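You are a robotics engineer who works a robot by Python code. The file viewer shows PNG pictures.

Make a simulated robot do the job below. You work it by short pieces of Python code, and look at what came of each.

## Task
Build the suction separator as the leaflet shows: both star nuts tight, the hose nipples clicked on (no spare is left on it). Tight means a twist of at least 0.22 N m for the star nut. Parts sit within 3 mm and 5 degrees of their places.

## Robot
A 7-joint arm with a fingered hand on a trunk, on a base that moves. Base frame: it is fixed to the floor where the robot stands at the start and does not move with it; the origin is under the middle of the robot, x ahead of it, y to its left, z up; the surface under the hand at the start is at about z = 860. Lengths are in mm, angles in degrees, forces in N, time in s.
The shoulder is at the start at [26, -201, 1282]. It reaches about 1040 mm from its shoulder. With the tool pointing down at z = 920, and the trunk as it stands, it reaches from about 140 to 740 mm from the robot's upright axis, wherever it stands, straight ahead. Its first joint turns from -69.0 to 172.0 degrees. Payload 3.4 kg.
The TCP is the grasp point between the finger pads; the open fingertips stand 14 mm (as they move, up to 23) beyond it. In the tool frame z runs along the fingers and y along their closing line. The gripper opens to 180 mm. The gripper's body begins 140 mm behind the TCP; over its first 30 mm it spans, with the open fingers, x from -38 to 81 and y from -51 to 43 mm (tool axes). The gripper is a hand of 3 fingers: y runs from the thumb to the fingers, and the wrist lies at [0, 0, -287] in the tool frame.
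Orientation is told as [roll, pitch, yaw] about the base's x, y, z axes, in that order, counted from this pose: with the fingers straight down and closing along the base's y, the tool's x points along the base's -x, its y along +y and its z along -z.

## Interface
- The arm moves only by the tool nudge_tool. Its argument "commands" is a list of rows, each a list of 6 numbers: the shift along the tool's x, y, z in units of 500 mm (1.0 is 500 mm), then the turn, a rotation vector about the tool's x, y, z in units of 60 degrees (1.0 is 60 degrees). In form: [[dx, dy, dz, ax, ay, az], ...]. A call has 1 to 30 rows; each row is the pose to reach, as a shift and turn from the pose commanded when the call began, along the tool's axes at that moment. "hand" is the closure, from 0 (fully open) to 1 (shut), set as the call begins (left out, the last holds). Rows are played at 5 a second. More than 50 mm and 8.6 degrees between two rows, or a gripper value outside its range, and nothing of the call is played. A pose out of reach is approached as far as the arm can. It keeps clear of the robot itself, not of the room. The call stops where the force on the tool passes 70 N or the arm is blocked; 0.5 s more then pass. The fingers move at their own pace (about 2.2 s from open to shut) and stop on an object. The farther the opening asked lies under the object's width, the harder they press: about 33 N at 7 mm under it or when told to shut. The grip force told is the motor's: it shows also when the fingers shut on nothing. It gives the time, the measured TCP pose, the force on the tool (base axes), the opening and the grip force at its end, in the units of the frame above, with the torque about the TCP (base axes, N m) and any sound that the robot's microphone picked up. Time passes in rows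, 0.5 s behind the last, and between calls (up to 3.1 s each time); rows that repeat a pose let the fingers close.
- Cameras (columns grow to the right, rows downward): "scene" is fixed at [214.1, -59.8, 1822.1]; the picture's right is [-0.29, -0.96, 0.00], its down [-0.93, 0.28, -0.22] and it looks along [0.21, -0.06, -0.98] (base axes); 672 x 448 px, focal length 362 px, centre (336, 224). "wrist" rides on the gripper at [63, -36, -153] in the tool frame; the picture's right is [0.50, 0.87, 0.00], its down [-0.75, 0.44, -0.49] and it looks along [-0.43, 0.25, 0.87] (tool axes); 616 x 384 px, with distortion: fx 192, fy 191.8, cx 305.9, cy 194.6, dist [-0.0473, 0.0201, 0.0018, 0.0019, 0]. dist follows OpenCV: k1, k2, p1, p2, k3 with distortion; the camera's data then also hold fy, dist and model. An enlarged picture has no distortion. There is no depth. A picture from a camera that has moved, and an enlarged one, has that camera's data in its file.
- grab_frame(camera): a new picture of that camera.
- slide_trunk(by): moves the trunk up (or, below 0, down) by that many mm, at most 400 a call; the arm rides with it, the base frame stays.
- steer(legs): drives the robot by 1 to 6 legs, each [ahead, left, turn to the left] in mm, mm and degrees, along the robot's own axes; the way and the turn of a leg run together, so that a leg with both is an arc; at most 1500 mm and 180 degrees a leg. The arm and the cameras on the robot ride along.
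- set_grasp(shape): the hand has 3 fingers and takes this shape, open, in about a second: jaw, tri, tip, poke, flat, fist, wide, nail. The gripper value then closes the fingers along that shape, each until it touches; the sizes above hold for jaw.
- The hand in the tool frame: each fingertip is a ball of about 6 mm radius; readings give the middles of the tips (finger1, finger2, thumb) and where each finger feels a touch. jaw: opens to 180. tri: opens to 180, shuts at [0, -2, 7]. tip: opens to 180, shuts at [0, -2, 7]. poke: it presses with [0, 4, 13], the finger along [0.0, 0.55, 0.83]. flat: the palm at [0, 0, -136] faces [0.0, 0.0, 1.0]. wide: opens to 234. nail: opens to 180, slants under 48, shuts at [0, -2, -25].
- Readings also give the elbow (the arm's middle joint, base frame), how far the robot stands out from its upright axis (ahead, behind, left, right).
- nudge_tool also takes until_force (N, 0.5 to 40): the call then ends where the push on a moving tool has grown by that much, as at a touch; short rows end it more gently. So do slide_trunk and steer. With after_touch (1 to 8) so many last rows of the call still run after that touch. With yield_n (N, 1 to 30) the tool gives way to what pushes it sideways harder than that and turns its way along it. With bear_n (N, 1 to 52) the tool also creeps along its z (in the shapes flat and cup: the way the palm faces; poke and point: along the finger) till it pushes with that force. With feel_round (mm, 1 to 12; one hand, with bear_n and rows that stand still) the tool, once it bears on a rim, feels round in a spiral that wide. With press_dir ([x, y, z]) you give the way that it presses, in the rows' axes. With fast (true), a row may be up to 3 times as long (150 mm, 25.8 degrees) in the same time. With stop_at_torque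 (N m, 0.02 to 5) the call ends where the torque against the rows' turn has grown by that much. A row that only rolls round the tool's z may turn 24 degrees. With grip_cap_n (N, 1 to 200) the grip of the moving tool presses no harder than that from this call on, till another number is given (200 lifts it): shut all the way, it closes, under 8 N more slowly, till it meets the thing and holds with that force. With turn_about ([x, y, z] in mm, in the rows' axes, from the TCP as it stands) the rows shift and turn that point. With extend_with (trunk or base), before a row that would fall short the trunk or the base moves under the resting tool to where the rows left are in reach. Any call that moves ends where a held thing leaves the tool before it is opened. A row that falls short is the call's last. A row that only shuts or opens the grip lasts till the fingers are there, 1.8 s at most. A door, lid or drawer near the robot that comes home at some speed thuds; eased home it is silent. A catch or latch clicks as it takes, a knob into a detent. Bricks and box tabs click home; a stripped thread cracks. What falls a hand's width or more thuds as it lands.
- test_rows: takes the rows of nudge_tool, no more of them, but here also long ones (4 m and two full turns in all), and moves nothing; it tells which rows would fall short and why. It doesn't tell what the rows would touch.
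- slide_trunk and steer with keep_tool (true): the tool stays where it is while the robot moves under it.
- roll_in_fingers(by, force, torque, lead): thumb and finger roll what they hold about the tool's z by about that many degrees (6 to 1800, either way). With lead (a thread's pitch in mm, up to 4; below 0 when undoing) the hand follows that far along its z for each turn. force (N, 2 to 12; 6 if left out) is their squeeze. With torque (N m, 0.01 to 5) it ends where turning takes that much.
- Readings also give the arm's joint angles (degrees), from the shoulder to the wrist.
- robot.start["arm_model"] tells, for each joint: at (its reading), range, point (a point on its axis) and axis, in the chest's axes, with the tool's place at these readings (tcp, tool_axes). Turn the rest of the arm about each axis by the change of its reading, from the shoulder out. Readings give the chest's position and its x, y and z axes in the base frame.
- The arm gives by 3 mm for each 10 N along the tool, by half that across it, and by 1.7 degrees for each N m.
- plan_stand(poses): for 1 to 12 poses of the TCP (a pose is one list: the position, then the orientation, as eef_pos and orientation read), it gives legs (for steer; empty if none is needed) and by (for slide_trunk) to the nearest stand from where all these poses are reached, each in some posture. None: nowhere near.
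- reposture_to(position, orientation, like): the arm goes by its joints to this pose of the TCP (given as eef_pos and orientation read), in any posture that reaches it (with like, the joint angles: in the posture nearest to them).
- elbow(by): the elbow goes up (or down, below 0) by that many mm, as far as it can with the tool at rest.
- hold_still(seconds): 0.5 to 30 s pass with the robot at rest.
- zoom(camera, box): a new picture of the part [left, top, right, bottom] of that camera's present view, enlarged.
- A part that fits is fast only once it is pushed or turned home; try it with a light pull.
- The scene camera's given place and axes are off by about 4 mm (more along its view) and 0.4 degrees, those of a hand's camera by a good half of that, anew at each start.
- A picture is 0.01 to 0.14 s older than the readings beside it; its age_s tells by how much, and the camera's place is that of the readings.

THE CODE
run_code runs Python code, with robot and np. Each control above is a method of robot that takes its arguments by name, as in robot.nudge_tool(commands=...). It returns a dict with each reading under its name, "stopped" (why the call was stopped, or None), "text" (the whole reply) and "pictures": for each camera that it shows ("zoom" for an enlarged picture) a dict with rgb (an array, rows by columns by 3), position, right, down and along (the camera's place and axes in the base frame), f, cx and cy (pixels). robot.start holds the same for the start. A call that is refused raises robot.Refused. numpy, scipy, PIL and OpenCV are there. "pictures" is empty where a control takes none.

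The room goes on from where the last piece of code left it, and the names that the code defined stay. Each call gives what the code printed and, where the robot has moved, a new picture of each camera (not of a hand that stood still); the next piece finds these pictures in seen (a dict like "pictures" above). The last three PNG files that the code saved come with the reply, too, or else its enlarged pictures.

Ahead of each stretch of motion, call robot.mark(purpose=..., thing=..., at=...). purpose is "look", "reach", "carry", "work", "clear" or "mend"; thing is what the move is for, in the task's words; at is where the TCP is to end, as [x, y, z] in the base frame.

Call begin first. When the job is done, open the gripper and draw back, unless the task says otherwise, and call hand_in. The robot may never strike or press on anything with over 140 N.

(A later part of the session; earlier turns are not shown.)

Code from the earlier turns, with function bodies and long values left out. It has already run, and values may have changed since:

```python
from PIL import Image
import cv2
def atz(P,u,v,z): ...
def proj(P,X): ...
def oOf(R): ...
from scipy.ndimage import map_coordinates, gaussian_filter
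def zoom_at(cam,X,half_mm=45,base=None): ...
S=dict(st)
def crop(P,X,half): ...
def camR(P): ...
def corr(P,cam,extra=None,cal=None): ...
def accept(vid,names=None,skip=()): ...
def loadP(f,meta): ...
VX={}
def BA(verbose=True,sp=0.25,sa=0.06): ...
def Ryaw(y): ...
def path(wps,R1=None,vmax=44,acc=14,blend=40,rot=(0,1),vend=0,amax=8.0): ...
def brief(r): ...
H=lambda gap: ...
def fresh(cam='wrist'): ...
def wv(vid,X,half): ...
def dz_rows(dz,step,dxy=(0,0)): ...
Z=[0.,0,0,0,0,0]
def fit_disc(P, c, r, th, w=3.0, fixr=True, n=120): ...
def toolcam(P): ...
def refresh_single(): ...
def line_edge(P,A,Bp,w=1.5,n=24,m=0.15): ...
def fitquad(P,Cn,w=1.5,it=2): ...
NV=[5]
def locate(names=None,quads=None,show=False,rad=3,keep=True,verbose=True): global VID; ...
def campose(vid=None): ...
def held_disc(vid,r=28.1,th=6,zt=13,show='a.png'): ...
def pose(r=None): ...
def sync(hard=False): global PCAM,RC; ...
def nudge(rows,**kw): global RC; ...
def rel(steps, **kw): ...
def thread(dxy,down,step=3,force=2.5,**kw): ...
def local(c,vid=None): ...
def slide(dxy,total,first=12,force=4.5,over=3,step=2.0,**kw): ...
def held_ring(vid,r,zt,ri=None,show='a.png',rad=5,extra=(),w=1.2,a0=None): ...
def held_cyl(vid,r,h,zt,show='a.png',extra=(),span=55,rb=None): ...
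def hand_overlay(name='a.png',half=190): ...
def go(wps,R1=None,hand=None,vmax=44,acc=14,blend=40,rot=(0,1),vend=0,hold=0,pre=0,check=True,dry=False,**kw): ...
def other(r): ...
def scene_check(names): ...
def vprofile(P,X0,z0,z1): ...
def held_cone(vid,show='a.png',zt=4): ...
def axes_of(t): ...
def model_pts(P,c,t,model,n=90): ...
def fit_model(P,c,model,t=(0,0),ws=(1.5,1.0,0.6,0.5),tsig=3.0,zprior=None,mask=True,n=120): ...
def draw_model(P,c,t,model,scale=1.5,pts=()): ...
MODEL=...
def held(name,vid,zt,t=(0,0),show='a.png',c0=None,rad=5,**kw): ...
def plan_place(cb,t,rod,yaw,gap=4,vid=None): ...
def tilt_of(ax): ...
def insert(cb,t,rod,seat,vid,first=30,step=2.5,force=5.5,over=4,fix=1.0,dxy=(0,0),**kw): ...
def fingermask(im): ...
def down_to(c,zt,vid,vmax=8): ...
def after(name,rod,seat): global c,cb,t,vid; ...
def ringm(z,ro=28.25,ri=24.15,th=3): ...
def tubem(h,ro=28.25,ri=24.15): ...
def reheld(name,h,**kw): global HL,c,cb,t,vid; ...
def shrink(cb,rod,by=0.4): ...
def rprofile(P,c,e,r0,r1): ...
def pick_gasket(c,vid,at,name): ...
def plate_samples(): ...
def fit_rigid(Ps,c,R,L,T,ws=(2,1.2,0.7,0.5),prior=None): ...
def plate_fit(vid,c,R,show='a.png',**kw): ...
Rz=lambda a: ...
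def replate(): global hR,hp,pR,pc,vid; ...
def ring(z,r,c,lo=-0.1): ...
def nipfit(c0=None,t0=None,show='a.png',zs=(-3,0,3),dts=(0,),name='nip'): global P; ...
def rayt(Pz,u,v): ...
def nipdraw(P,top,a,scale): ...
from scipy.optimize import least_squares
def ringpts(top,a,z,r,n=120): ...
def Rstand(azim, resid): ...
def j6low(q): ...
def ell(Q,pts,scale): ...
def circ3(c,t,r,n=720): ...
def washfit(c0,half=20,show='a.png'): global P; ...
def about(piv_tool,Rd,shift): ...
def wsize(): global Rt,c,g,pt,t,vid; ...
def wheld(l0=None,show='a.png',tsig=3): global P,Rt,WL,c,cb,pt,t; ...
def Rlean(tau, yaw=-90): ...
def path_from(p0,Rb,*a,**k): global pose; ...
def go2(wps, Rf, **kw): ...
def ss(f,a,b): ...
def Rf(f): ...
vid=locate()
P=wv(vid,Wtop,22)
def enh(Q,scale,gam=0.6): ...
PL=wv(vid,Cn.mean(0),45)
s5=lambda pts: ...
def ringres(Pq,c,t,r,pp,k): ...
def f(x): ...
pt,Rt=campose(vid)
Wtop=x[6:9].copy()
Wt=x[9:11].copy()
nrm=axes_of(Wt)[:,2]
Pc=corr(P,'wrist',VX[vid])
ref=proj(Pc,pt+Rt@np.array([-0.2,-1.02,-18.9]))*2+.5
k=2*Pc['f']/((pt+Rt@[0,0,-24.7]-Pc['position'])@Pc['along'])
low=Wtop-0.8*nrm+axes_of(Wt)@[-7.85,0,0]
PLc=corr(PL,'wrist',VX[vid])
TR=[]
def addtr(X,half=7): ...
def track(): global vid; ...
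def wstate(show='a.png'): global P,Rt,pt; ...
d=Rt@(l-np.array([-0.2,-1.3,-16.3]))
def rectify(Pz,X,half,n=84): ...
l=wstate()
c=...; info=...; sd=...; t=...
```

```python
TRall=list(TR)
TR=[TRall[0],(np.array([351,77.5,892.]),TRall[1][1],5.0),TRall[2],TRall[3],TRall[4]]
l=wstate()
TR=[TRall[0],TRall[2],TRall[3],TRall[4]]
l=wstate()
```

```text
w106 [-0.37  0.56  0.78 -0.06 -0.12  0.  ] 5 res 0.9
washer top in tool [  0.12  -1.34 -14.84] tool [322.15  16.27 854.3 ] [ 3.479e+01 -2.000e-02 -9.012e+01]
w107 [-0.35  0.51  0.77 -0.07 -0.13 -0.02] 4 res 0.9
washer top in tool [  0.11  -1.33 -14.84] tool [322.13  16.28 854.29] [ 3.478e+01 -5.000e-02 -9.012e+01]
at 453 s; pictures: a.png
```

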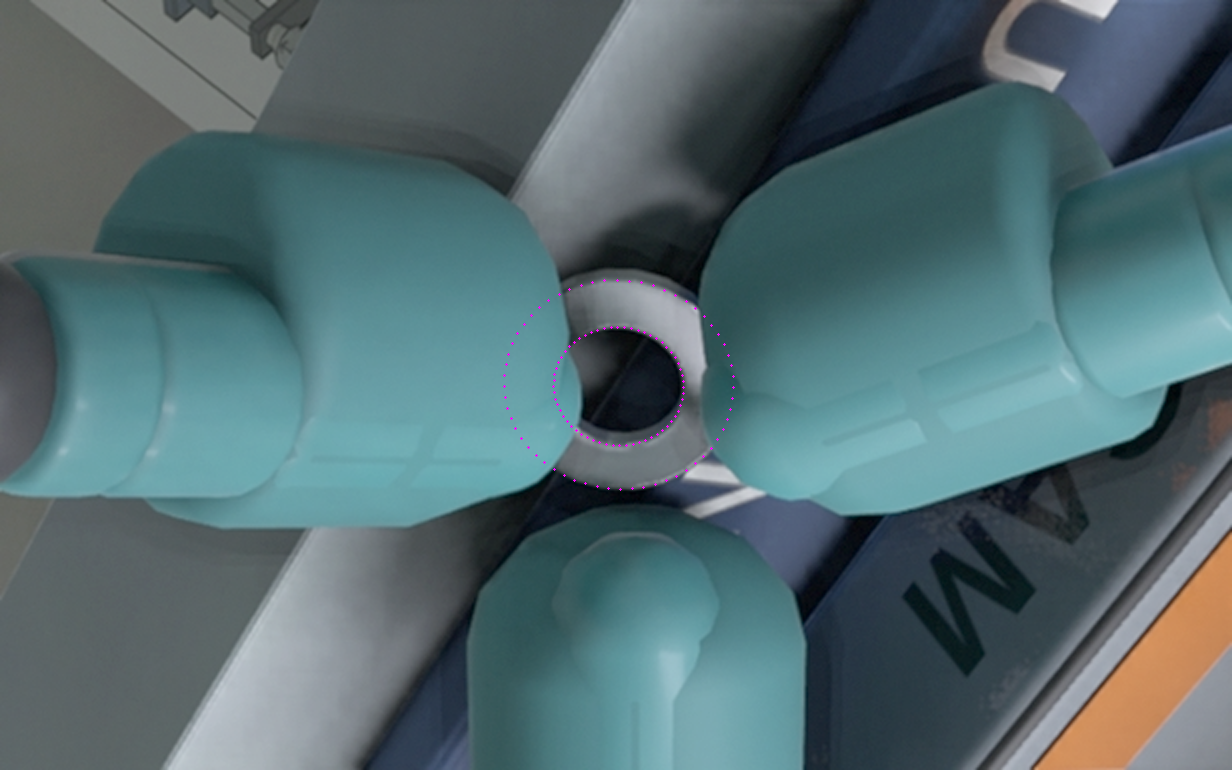

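```python
d=Rt@(l-np.array([-0.15,-1.6,-17.9]));print(d)
r=rel([d*0.5,d,d])
l=wstate()
```

```text
[ 1.97010703  0.24957479 -2.35681192]
453.6 | [324.2, 16.1, 851.5] | [34.8, -0.2, -90.1] | [0.1, -0.7, 1.2] | [0.02, 0.01, 0.0] | 10.1 | 0.0 | [[10.1, 6.6, -25.2], [-9.8, 6.7, -25.5], [0.7, -11.4, -24.4]] | [45.2, 59.4, -87.7, 131.7, 12.1, -73.3, 85.0] | [1.1, -300.0, 1143.3]
   > touch: [-, -, [0.0, -14.7, -20.1]]
   > joints allow a turn about the tool's z of: [170.0, -290.0]
w108 [ 0.44 -0.29  0.19 -0.04 -0.15 -0.03] 4 res 0.9
washer top in tool [ -0.73  -1.58 -17.96] tool [324.1   17.11 851.86] [ 3.470e+01 -6.000e-02 -9.012e+01]
at 454 s; pictures: scene, wrist, a.png
```

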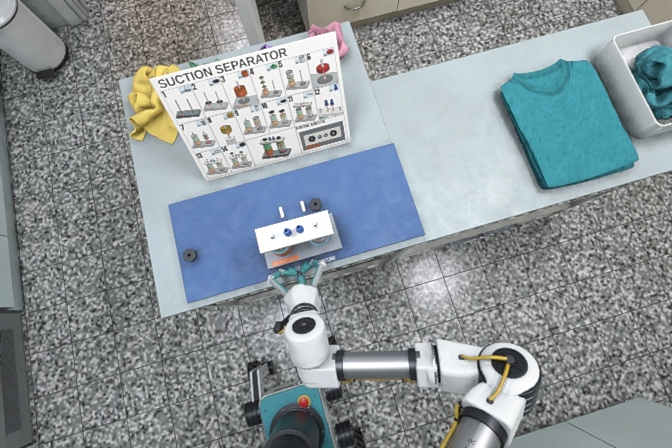

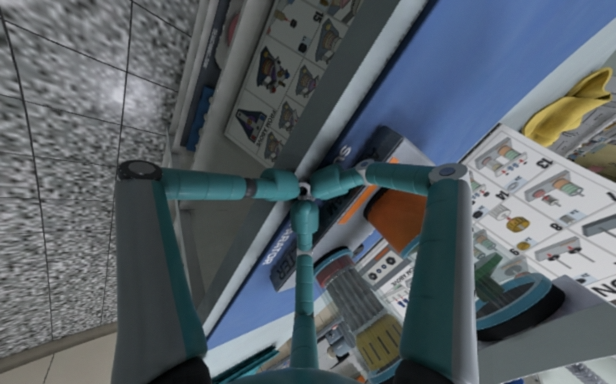

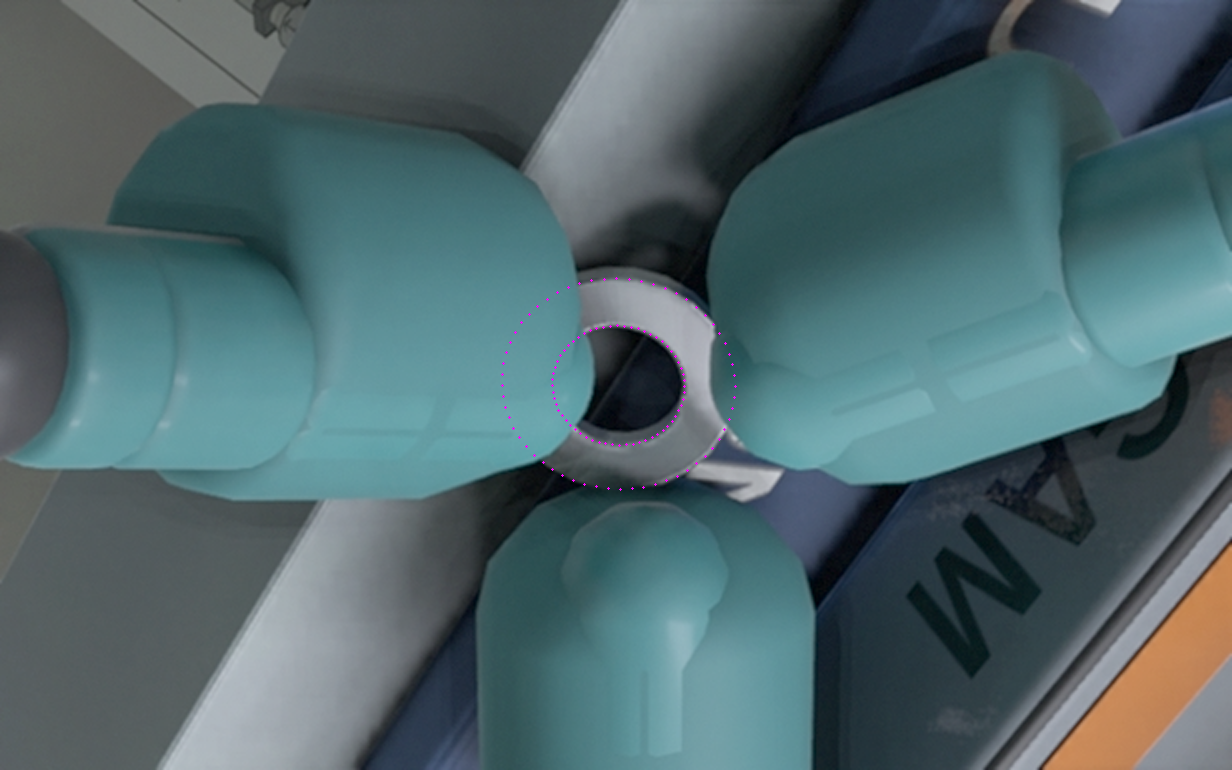

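```python
r=rel([[0.8,-0.2,0],[1.4,-0.4,0],[1.4,-0.4,0]])
l=wstate()
```

```text
454.4 | [324.4, 15.8, 853.4] | [34.8, -0.1, -90.1] | [-0.5, 0.1, 1.7] | [-0.01, 0.05, 0.01] | 10.7 | 0.0 | [[10.1, 6.6, -25.2], [-9.8, 6.7, -25.5], [-0.6, -12.6, -24.9]] | [45.3, 59.5, -87.5, 131.5, 12.3, -73.0, 84.9] | [-0.5, -301.3, 1142.5]
   > touch: [-, -, [-0.4, -15.2, -20.0]]
   > joints allow a turn about the tool's z of: [170.0, -280.0]
w109 [ 0.37 -0.2   0.95  0.03 -0.05 -0.03] 4 res 0.8
washer top in tool [  0.11  -2.74 -18.89] tool [325.58  16.26 851.75] [ 3.470e+01 -7.000e-02 -9.012e+01]
at 455 s; pictures: scene, wrist, a.png
```

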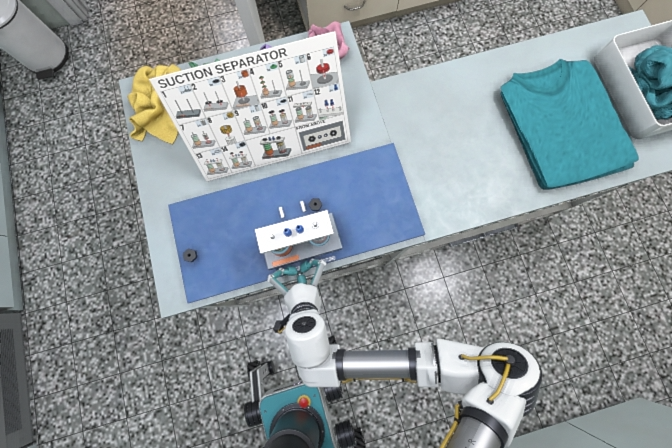

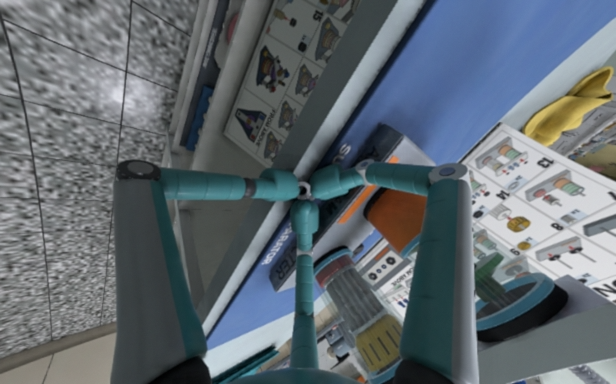

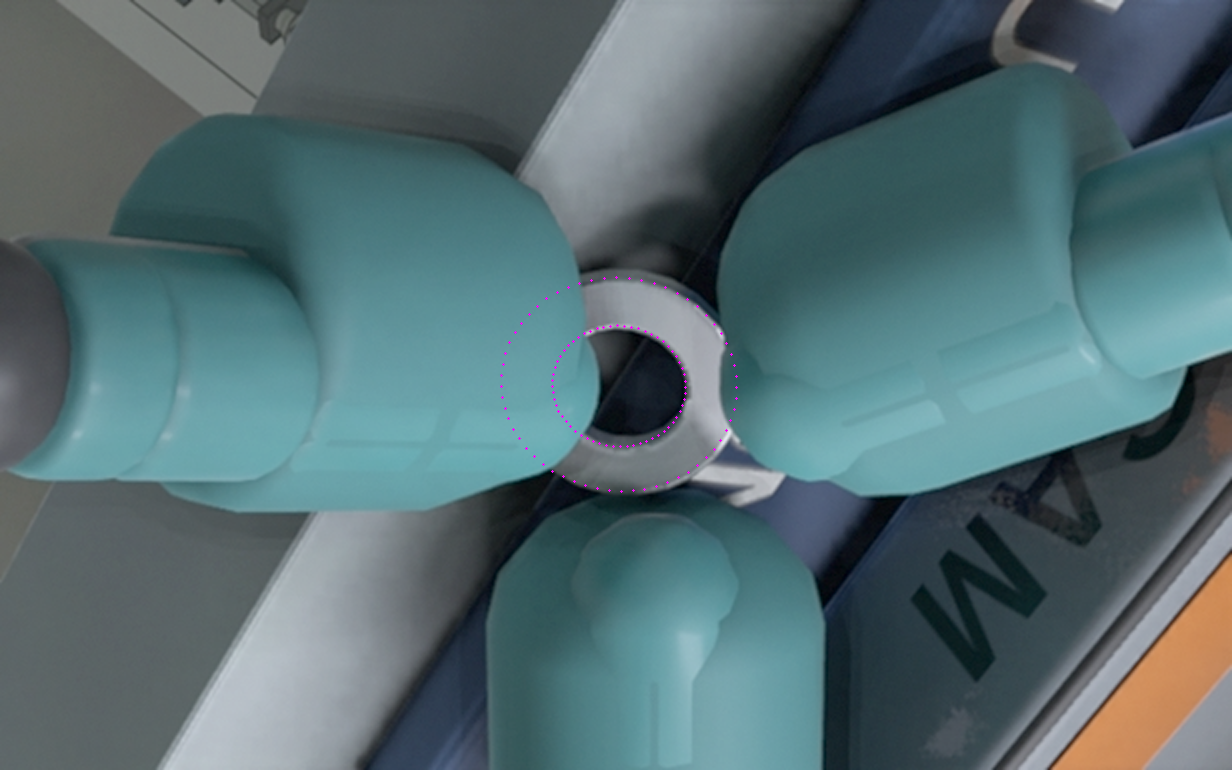

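```python
r=nudge([Z]*5,hand=H(4),grip_cap_n=2)
l=wstate(show='b.png')
WAX=Rt.T@nrm
wheld([-0.1,-1.0,-18.9])
```

```text
455.9 | [324.5, 15.4, 853.2] | [34.8, -0.1, -90.1] | [-0.2, -0.8, 0.8] | [0.0, 0.0, 0.02] | 9.4 | 1.8 | [[9.9, 5.6, -24.7], [-9.3, 6.3, -25.1], [0.2, -10.5, -25.6]] | [45.2, 59.5, -87.5, 131.5, 12.3, -73.0, 84.9] | [-0.1, -299.6, 1144.1]
   > mean force: [0.28, -0.2, 0.37]
   > touch: [[6.5, 0.1, -18.9], [-7.2, -0.5, -19.0], [-0.2, -8.4, -20.1]]
   > joints allow a turn about the tool's z of: [170.0, -280.0]
w110 [ 0.38 -0.16  0.97  0.03 -0.05 -0.02] 4 res 0.7
washer top in tool [  0.37  -2.64 -19.04] tool [325.59  16.01 851.58] [ 3.471e+01 -7.000e-02 -9.013e+01]
washer in tool [-2.000e-02 -3.050e+00 -2.037e+01] world [311.49  16.04 866.58] tilt [ -1.6 -37.5] {'0/4.45': (60, -0.01), '0/7.85': (21, 0.03)} tool [325.59  16.01 851.58] [ 3.471e+01 -7.000e-02 -9.013e+01]
at 456 s; pictures: scene, wrist, b.png, a.png
```

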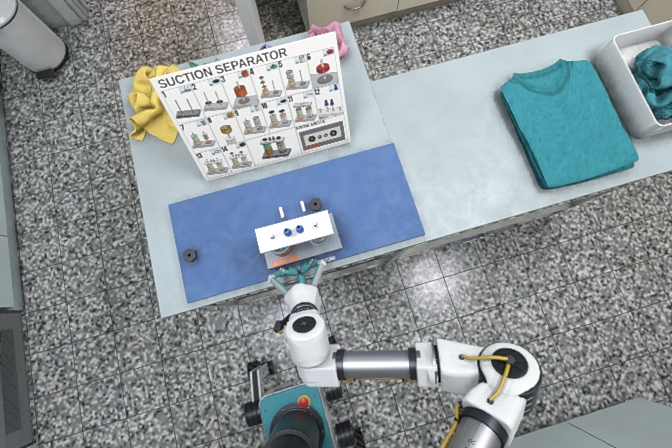

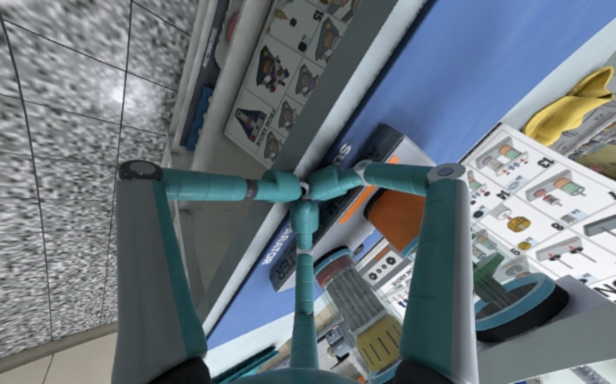

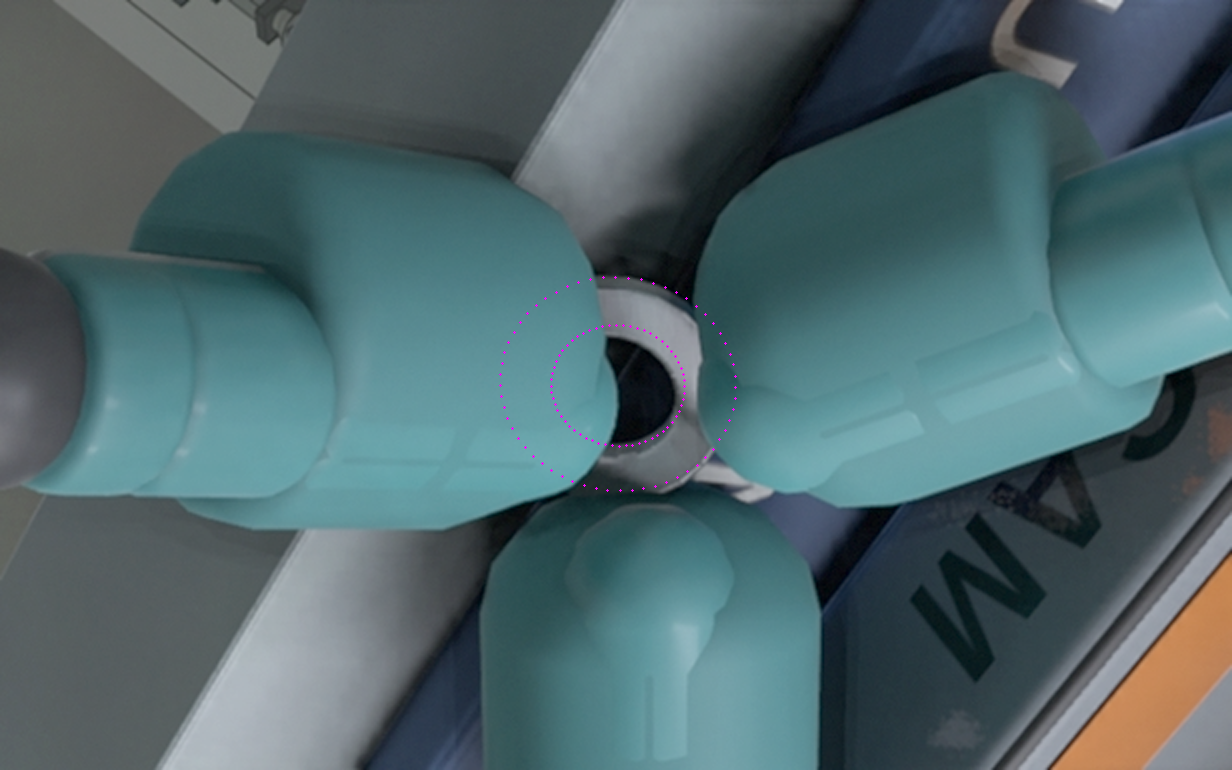

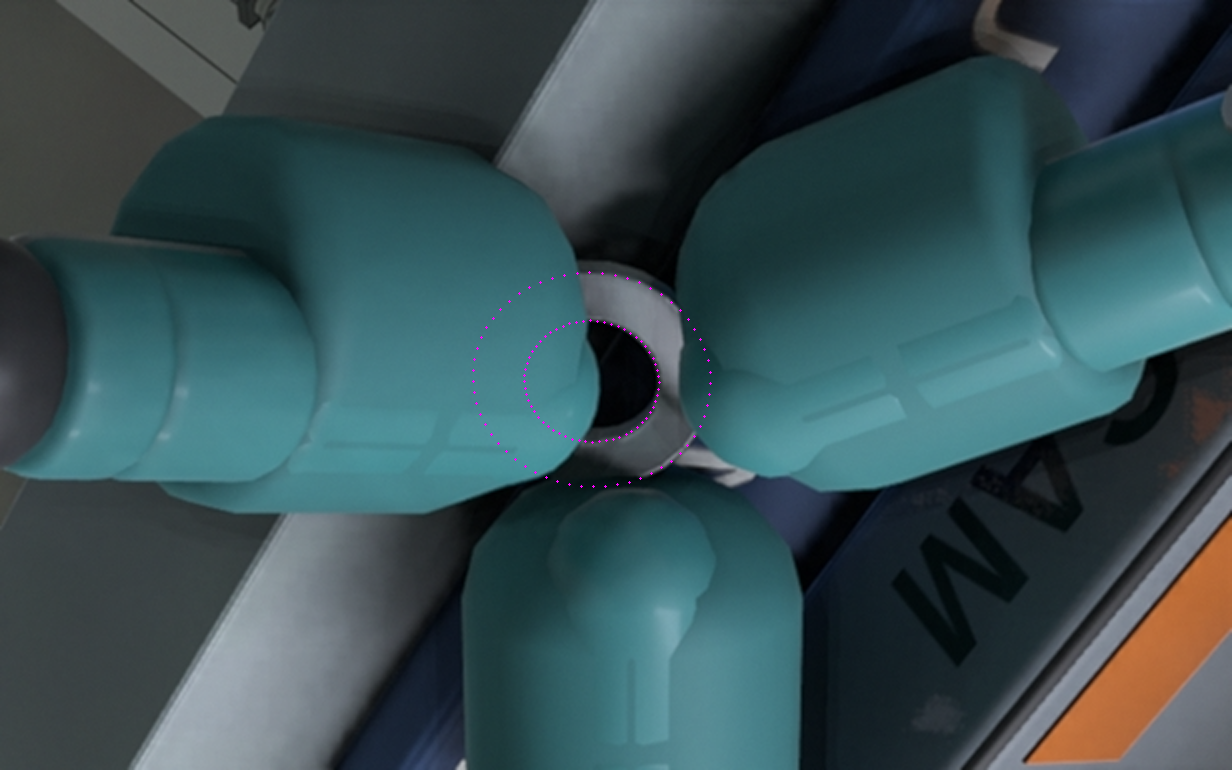

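```python
robot.mark(purpose='carry',thing='washer',at=[391,40,1018])
d=np.array([0.5,0,10.0])
r=rel([d*0.12,d*0.35,d*0.7,d])
track();wheld()
```

```text
457.1 | [326.4, 15.8, 856.4] | [34.8, -0.2, -90.1] | [-1.3, -0.4, -0.3] | [0.02, 0.0, 0.04] | 6.1 | 1.7 | [[7.1, 4.3, -25.9], [-6.8, 4.9, -24.9], [0.7, -9.2, -26.5]] | [45.3, 59.5, -87.2, 131.8, 12.6, -73.4, 84.7] | [-0.1, -299.6, 1144.1]
   > joints allow a turn about the tool's z of: [170.0, -280.0]
   > stopped in row 4: the held thing left the tool; the commanded pose is now the measured one
w111 [ 0.73  0.72  0.31 -0.03 -0.11  0.04] 4 res 0.7
washer in tool [ -0.17  -3.21 -20.49] world [311.93  16.33 869.84] tilt [ -2.3 -35.1] {'0/4.45': (8, -0.01), '0/7.85': (5, 0.01)} tool [326.24  16.44 854.82] [ 3.471e+01 -8.000e-02 -9.015e+01]
at 457 s; pictures: scene, wrist, a.png
```

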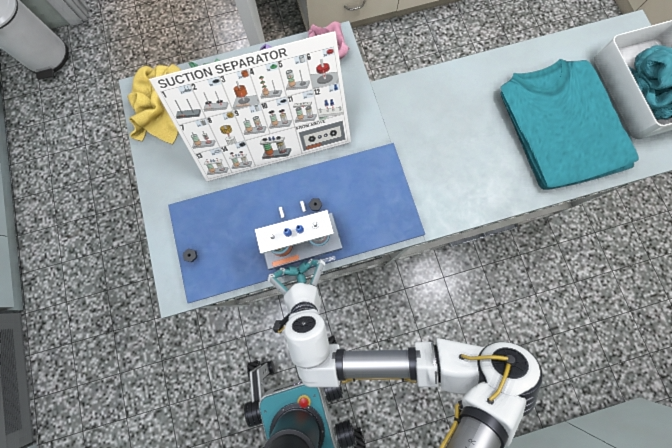

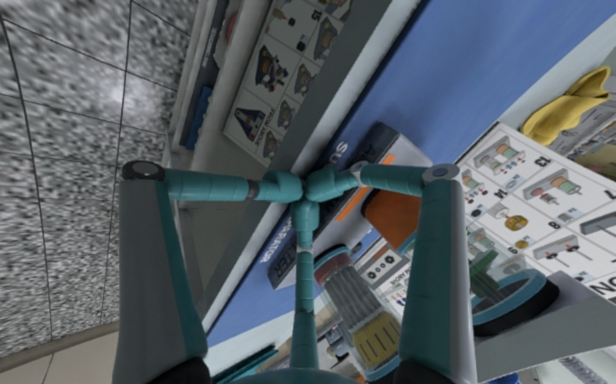

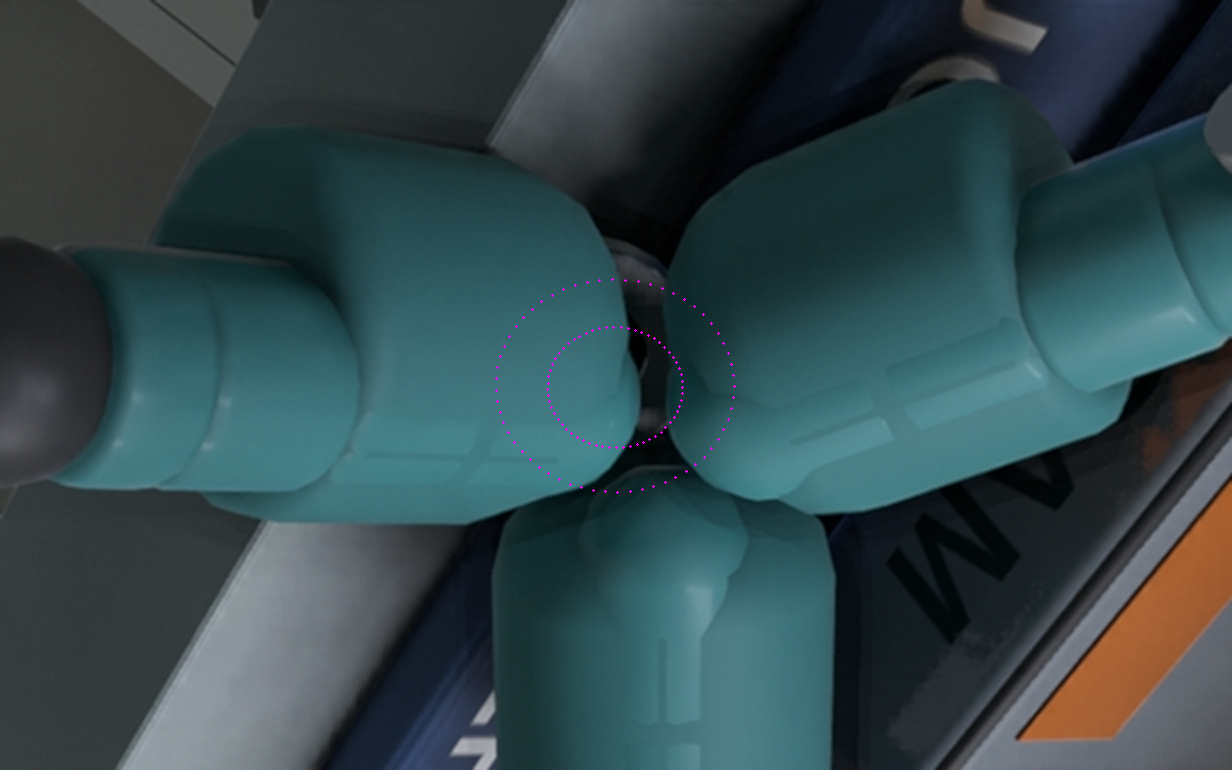

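```python
P=wv(vid,Wtop,22);Q=crop(P,Wtop,13);Qe=dict(Q,rgb=enh(Q,1,0.55));Image.fromarray(draw_model(Qe,Wtop,Wt,MODEL['wash']['m'],scale=5)).save('a.png')
base=corr(fresh('scene'),'scene');P2=corr(zoom_at('scene',Wtop,20,base=base),'scene');Q2=crop(P2,Wtop,20);Image.fromarray(draw_model(dict(Q2,rgb=enh(Q2,1,0.55)),Wtop,Wt,MODEL['wash']['m'],scale=9)).save('b.png')
```

```text
at 457 s; pictures: a.png, b.png
```

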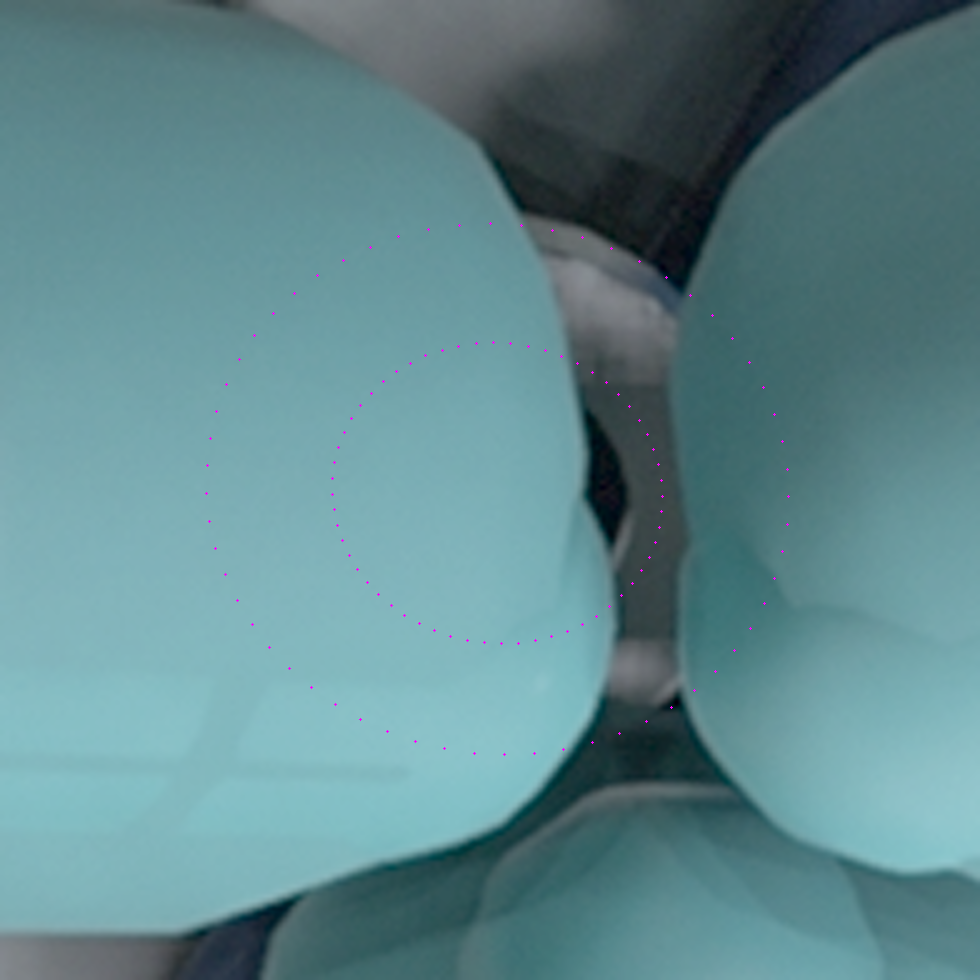

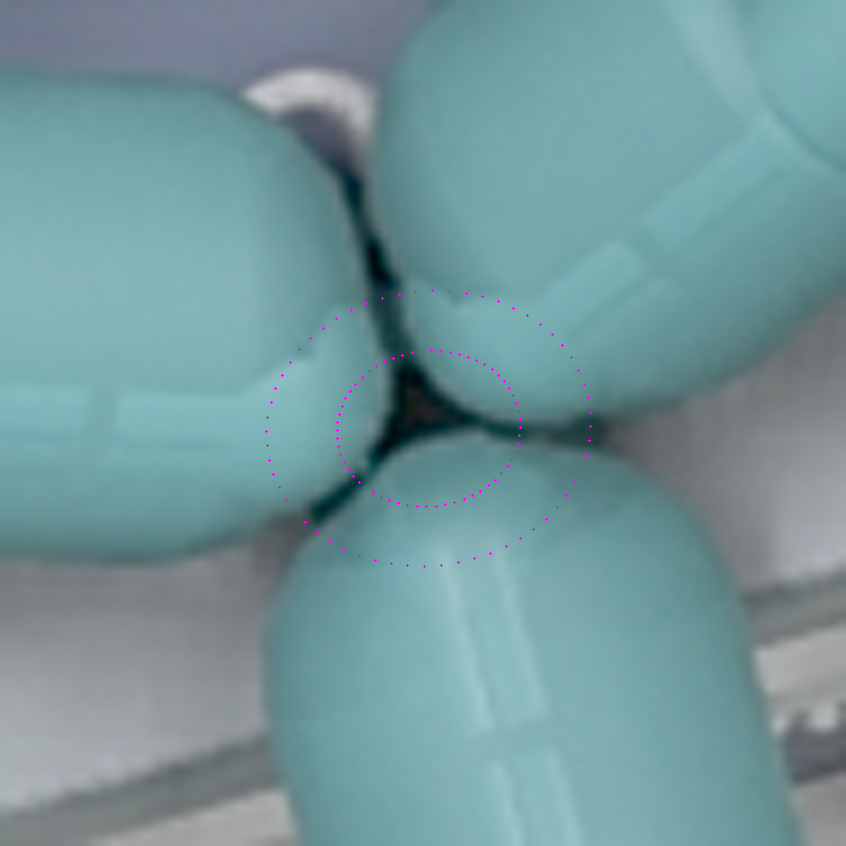

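```python
Image.fromarray(cv2.resize(enh(Q,1,0.45)[35:150,95:145],None,fx=9,fy=9,interpolation=cv2.INTER_CUBIC)).save('b.png')
o_t=s5([(548,252),(600,268),(650,293),(678,315),(660,703),(680,686)]);o_b=s5([(525,213),(580,228),(640,262),(682,292)])
i_t=s5([(585,400),(612,440),(628,485),(632,515),(624,550),(613,572)]);i_b=s5([(624,515),(612,552)])
def f(x,edge=True):
    c=x[:3];t=x[3:5];n=axes_of(t)[:,2]
    o=ringres(Q,c,t,7.85,o_t,0.6)+ringres(Q,c,t,4.45,i_t,0.6)+ringres(Q,c-1.6*n,t,7.85,o_b,0.6)+ringres(Q,c-1.6*n,t,4.45,i_b,0.9)
    E=np.array([317.7,c[1],867.6])
    return np.r_[o,((c-1.6*n-E)@n)/(0.3 if edge else 3),t[0]/4]
for t0 in (-38,-20,-5):
  for edge in (True,False):
    s=least_squares(f,np.r_[Wtop+[0,-1,0],0,t0],args=(edge,),max_nfev=40);x=s.x;print(t0,edge,x.round(2),round(s.cost,1),np.sqrt(np.diag(np.linalg.inv(s.jac.T@s.jac))).round(1),(Rt.T@(x[:3]-pt)).round(1))
print('old washer vs edge',((Wtop-1.6*nrm-np.array([317.7,16,867.6]))@nrm).round(2),'thumb ball',(pt+Rt@np.array(S['fingertips'][2])).round(1))
```

```text
-38 True [311.99  15.88 865.48  -1.48 -37.21] 9.0 [0.3 0.2 0.3 1.7 1.8] [ -0.6  -5.6 -16.9]
-38 False [ 3.0817e+02  1.8060e+01  8.6892e+02  1.8000e-01 -3.3140e+01] 4.9 [1.3 0.8 1.2 1.7 2.1] [  1.6  -6.8 -21.9]
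-20 True [311.99  15.88 865.48  -1.54 -37.18] 9.0 [0.3 0.2 0.3 1.6 1.8] [ -0.6  -5.6 -16.9]
-20 False [ 3.0817e+02  1.8060e+01  8.6892e+02  1.8000e-01 -3.3140e+01] 4.9 [1.3 0.8 1.2 1.7 2.1] [  1.6  -6.8 -21.9]
-5 True [311.99  15.88 865.48  -1.54 -37.18] 9.0 [0.3 0.2 0.3 1.6 1.8] [ -0.6  -5.6 -16.9]
-5 False [ 3.0817e+02  1.8060e+01  8.6892e+02  1.8000e-01 -3.3140e+01] 4.9 [1.3 0.8 1.2 1.7 2.1] [  1.6  -6.8 -21.9]
old washer vs edge 0.06 thumb ball [303.6  17.2 871.4]
at 457 s; pictures: b.png
```

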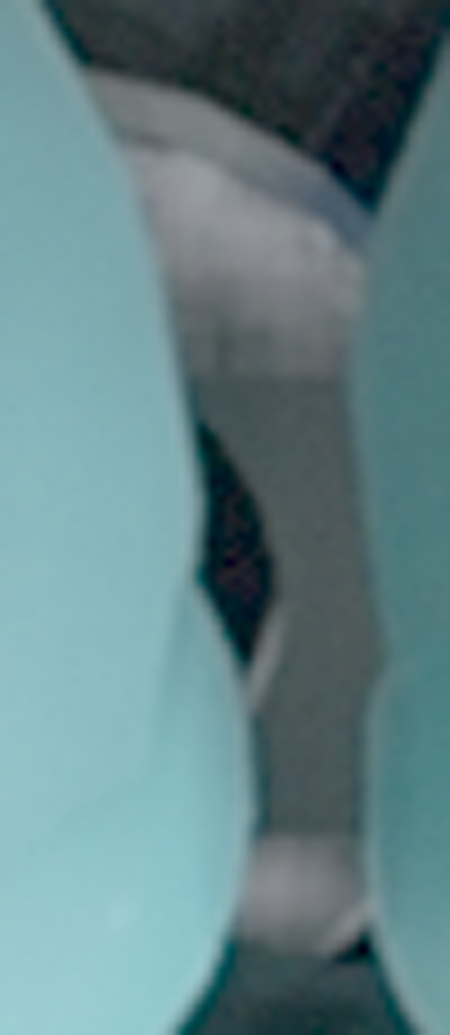

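```python
import inspect
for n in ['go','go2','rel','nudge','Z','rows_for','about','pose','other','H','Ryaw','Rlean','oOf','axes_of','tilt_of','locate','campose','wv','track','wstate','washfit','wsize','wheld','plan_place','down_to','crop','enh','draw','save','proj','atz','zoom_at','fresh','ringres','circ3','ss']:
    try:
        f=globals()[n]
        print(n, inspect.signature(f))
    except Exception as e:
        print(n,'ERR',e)
print(pose())
z=robot.zoom(camera='wrist',box=[256,140,376,260])
print(z.keys())
```

```text
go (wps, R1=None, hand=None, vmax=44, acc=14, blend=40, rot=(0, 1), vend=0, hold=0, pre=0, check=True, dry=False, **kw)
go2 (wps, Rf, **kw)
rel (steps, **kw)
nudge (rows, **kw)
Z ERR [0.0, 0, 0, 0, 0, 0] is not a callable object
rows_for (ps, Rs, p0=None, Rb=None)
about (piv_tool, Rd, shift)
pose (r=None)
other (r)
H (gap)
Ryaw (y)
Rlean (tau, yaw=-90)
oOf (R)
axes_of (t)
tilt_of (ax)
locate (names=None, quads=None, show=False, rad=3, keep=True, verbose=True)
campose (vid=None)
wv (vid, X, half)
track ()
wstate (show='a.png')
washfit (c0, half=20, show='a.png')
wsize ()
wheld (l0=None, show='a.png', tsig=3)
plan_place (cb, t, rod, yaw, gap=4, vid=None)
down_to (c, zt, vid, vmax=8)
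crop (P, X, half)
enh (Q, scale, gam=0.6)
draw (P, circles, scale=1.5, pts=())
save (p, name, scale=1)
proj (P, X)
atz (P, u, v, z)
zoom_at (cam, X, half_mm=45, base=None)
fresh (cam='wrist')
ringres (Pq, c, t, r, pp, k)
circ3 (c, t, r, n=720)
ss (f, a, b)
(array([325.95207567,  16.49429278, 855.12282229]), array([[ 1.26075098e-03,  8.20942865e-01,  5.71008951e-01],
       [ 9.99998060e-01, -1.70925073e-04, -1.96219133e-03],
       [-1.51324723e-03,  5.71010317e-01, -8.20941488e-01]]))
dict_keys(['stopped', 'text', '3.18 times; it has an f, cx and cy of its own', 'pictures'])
at 457 s; pictures: 9210_zoom.png
```

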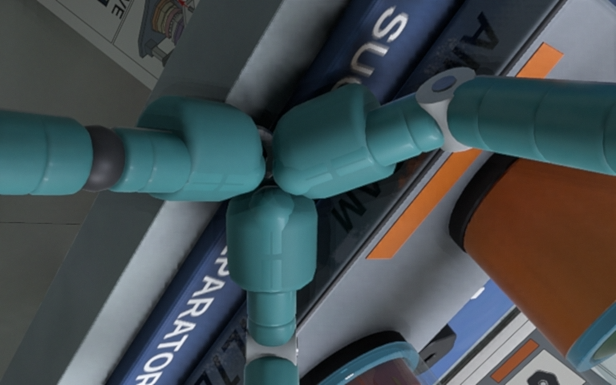

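```python
track();pt,Rt=campose(vid);print(pt,oOf(Rt))
P=wv(vid,np.array([312,16,866.]),22)
Image.fromarray(enh(P,1.6,0.6)).save('a.png')
Ps=zoom_at('scene',np.array([330,16,866.]),60,base=fresh('scene'))
Image.fromarray(enh(Ps,1.5,0.8)).save('b.png')
print(robot.hold_still(seconds=0.5)['text'] if False else '')
print(S.keys() if hasattr(S,'keys') else S)
```

```text
w112 [ 0.74  0.72  0.31 -0.03 -0.11  0.04] 4 res 0.7
[326.23863597  16.43643596 854.81915897] [ 3.47045388e+01 -8.51170669e-02 -9.01487660e+01]

dict_keys(['stopped', 'text', 't', 'eef_pos', 'orientation', 'contact_force', 'torque', 'finger_gap', 'grip_force', 'shape', 'fingertips', 'joint angles', 'elbow', "joints allow a turn about the tool's z of", 'trunk travel left (down, up)', 'robot x, y, heading', 'stands out', 'chest position', 'chest axes', 'stopped in row 4', 'pictures'])
at 457 s; pictures: a.png, b.png
```

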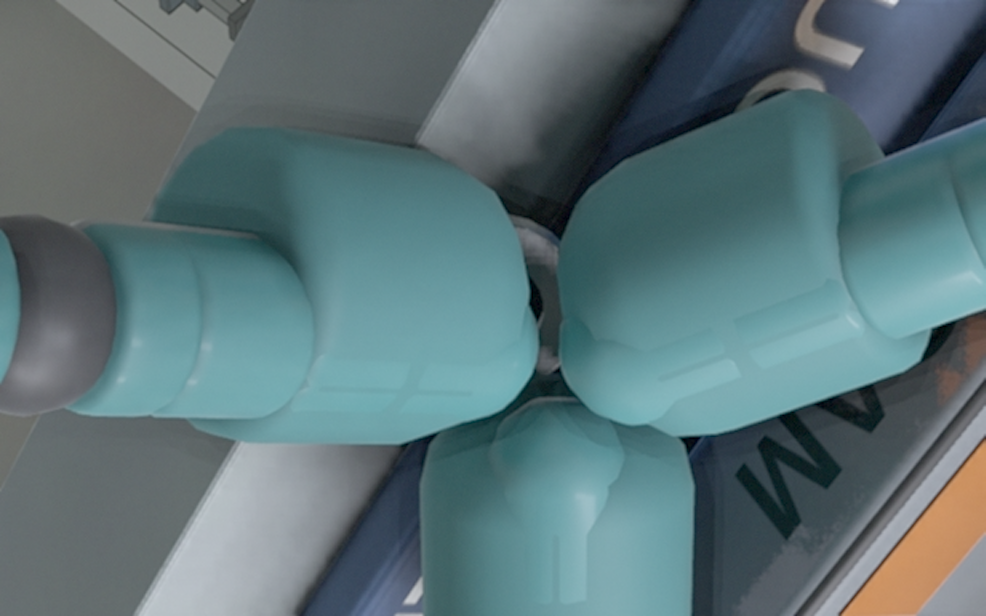

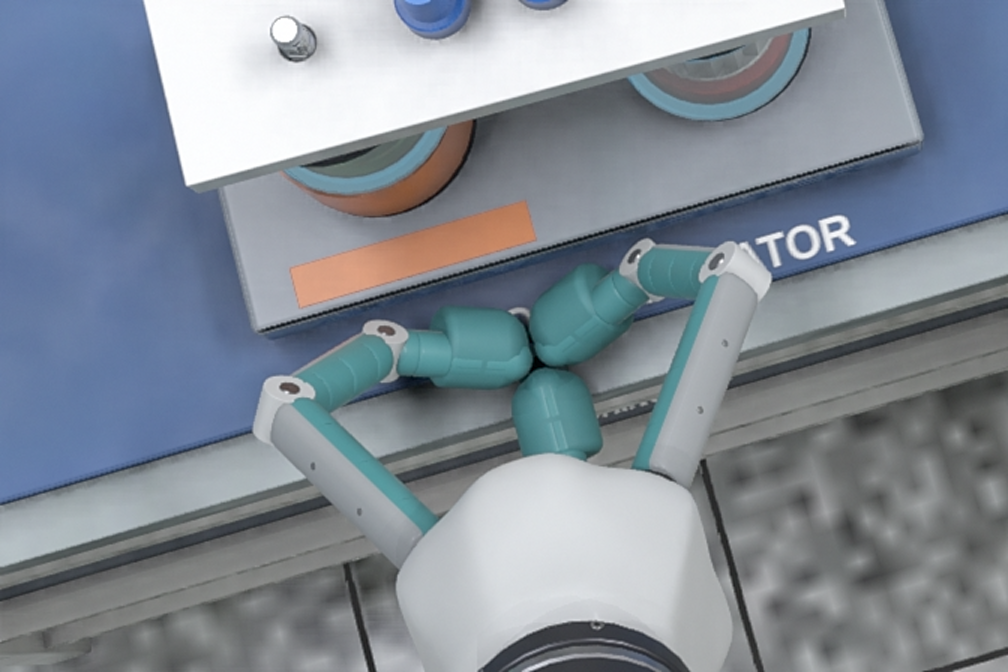

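```python
print(MODEL['wash']); print(Wt)
Ps=corr(zoom_at('scene',np.array([315,16,866.]),20,base=fresh('scene')),'scene')
Q=crop(Ps,np.array([315,16,866.]),30)
sc=900/Q['rgb'].shape[0]
im=enh(Q,sc,0.8)
for cc,tt,col in [(np.array([312.0,15.9,865.5]),Wt,(255,0,255)),(np.array([308.2,18,868.9]),Wt*33/37.8,(255,255,0))]:
    for r in (8,4.3):
        for u,v in proj(Q,circ3(cc,tt,r,60)): cv2.circle(im,(int((u+.5)*sc),int((v+.5)*sc)),1,col,-1)
for y in range(-10,45,2):
    for X,col in (([318,y,868],(255,0,0)),([342.5,y,892],(0,255,0)),([300.5,y,860],(0,255,255))):
        u,v=proj(Q,np.array(X,float));cv2.circle(im,(int((u+.5)*sc),int((v+.5)*sc)),1,col,-1)
Image.fromarray(im).save('a.png')
```

```text
{'h': 1.6, 'sr': 4.45, 'half': 16, 'm': [(0, 4.45, 'all'), (0, 7.85, 'all')]}
[ -2.07445635 -37.75881587]
at 457 s; pictures: a.png
```

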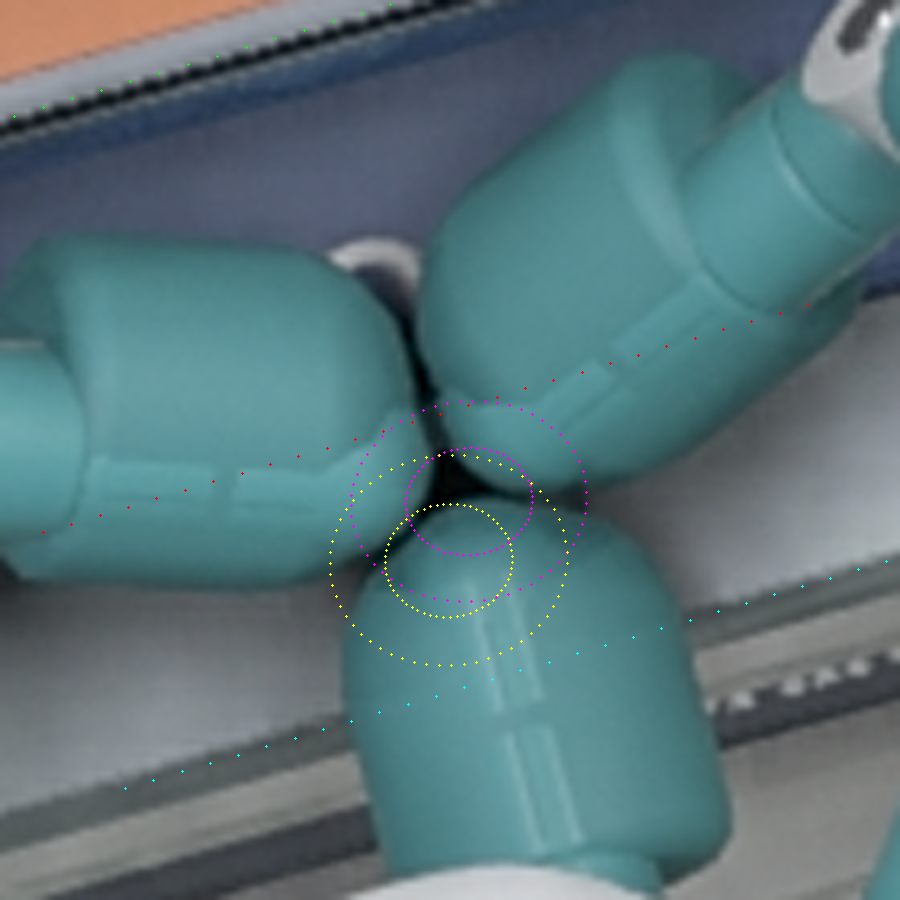

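```python
robot.mark(purpose='mend',thing='washer',at=[327,16.4,861])
r=rel([[0.5,0,2],[1,0,4.5],[1,0,6]])
print(r['text'])
track();pt,Rt=campose(vid);print(pt,oOf(Rt))
P=wv(vid,np.array([312,16,866.]),22)
Q=crop(P,np.array([312,16,866.]),16)
sc=900/Q['rgb'].shape[0]
im=enh(Q,sc,0.6)
for cc,tt,col in [(np.array([312.0,15.9,865.5]),Wt,(255,0,255)),(np.array([308.2,18,868.9])+[1,0,6],Wt*33/37.8,(255,255,0))]:
    for r_ in (8,4.3):
        for u,v in proj(Q,circ3(cc,tt,r_,60)): cv2.circle(im,(int((u+.5)*sc),int((v+.5)*sc)),1,col,-1)
Image.fromarray(im).save('a.png')
```

```text
458.1 | [327.2, 16.6, 861.4] | [34.8, -0.1, -90.1] | [-0.5, -0.5, -0.5] | [-0.02, 0.01, -0.03] | 3.9 | 0.0 | [[7.0, 3.7, -25.1], [-6.8, 4.9, -24.9], [0.3, -9.1, -25.2]] | [45.7, 59.6, -86.8, 132.3, 13.4, -73.9, 84.4] | [0.9, -301.3, 1146.7]
   > joints allow a turn about the tool's z of: [170.0, -280.0]
t: 458.1
eef_pos: [327.2, 16.6, 861.4]
orientation: [34.8, -0.1, -90.1]
contact_force: [-0.5, -0.5, -0.5]
torque: [-0.02, 0.01, -0.03]
finger_gap: 3.9
grip_force: 0.0
shape: nail
fingertips: [[7.0, 3.7, -25.1], [-6.8, 4.9, -24.9], [0.3, -9.1, -25.2]]
joint angles: [45.7, 59.6, -86.8, 132.3, 13.4, -73.9, 84.4]
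elbow: [0.9, -301.3, 1146.7]
joints allow a turn about the tool's z of: [170.0, -280.0]
trunk travel left (down, up): [-408.0, 135.0]
robot x, y, heading: [-182.3, 215.8, 0.0]
stands out: [521.0, 276.0, 269.0, 591.0]
chest position: [-177.6, 210.4, 1302.4]
chest axes: [[0.9999, 0.0009, -0.0146], [-0.0008, 1.0, 0.0046], [0.0146, -0.0046, 0.9999]]
w113 [-0.04  0.02 -0.5  -0.03 -0.1   0.04] 4 res 0.9
[326.82131143  16.80398069 859.96133655] [ 34.70689072  -0.09922597 -90.19322667]
at 458 s; pictures: scene, wrist, a.png
```

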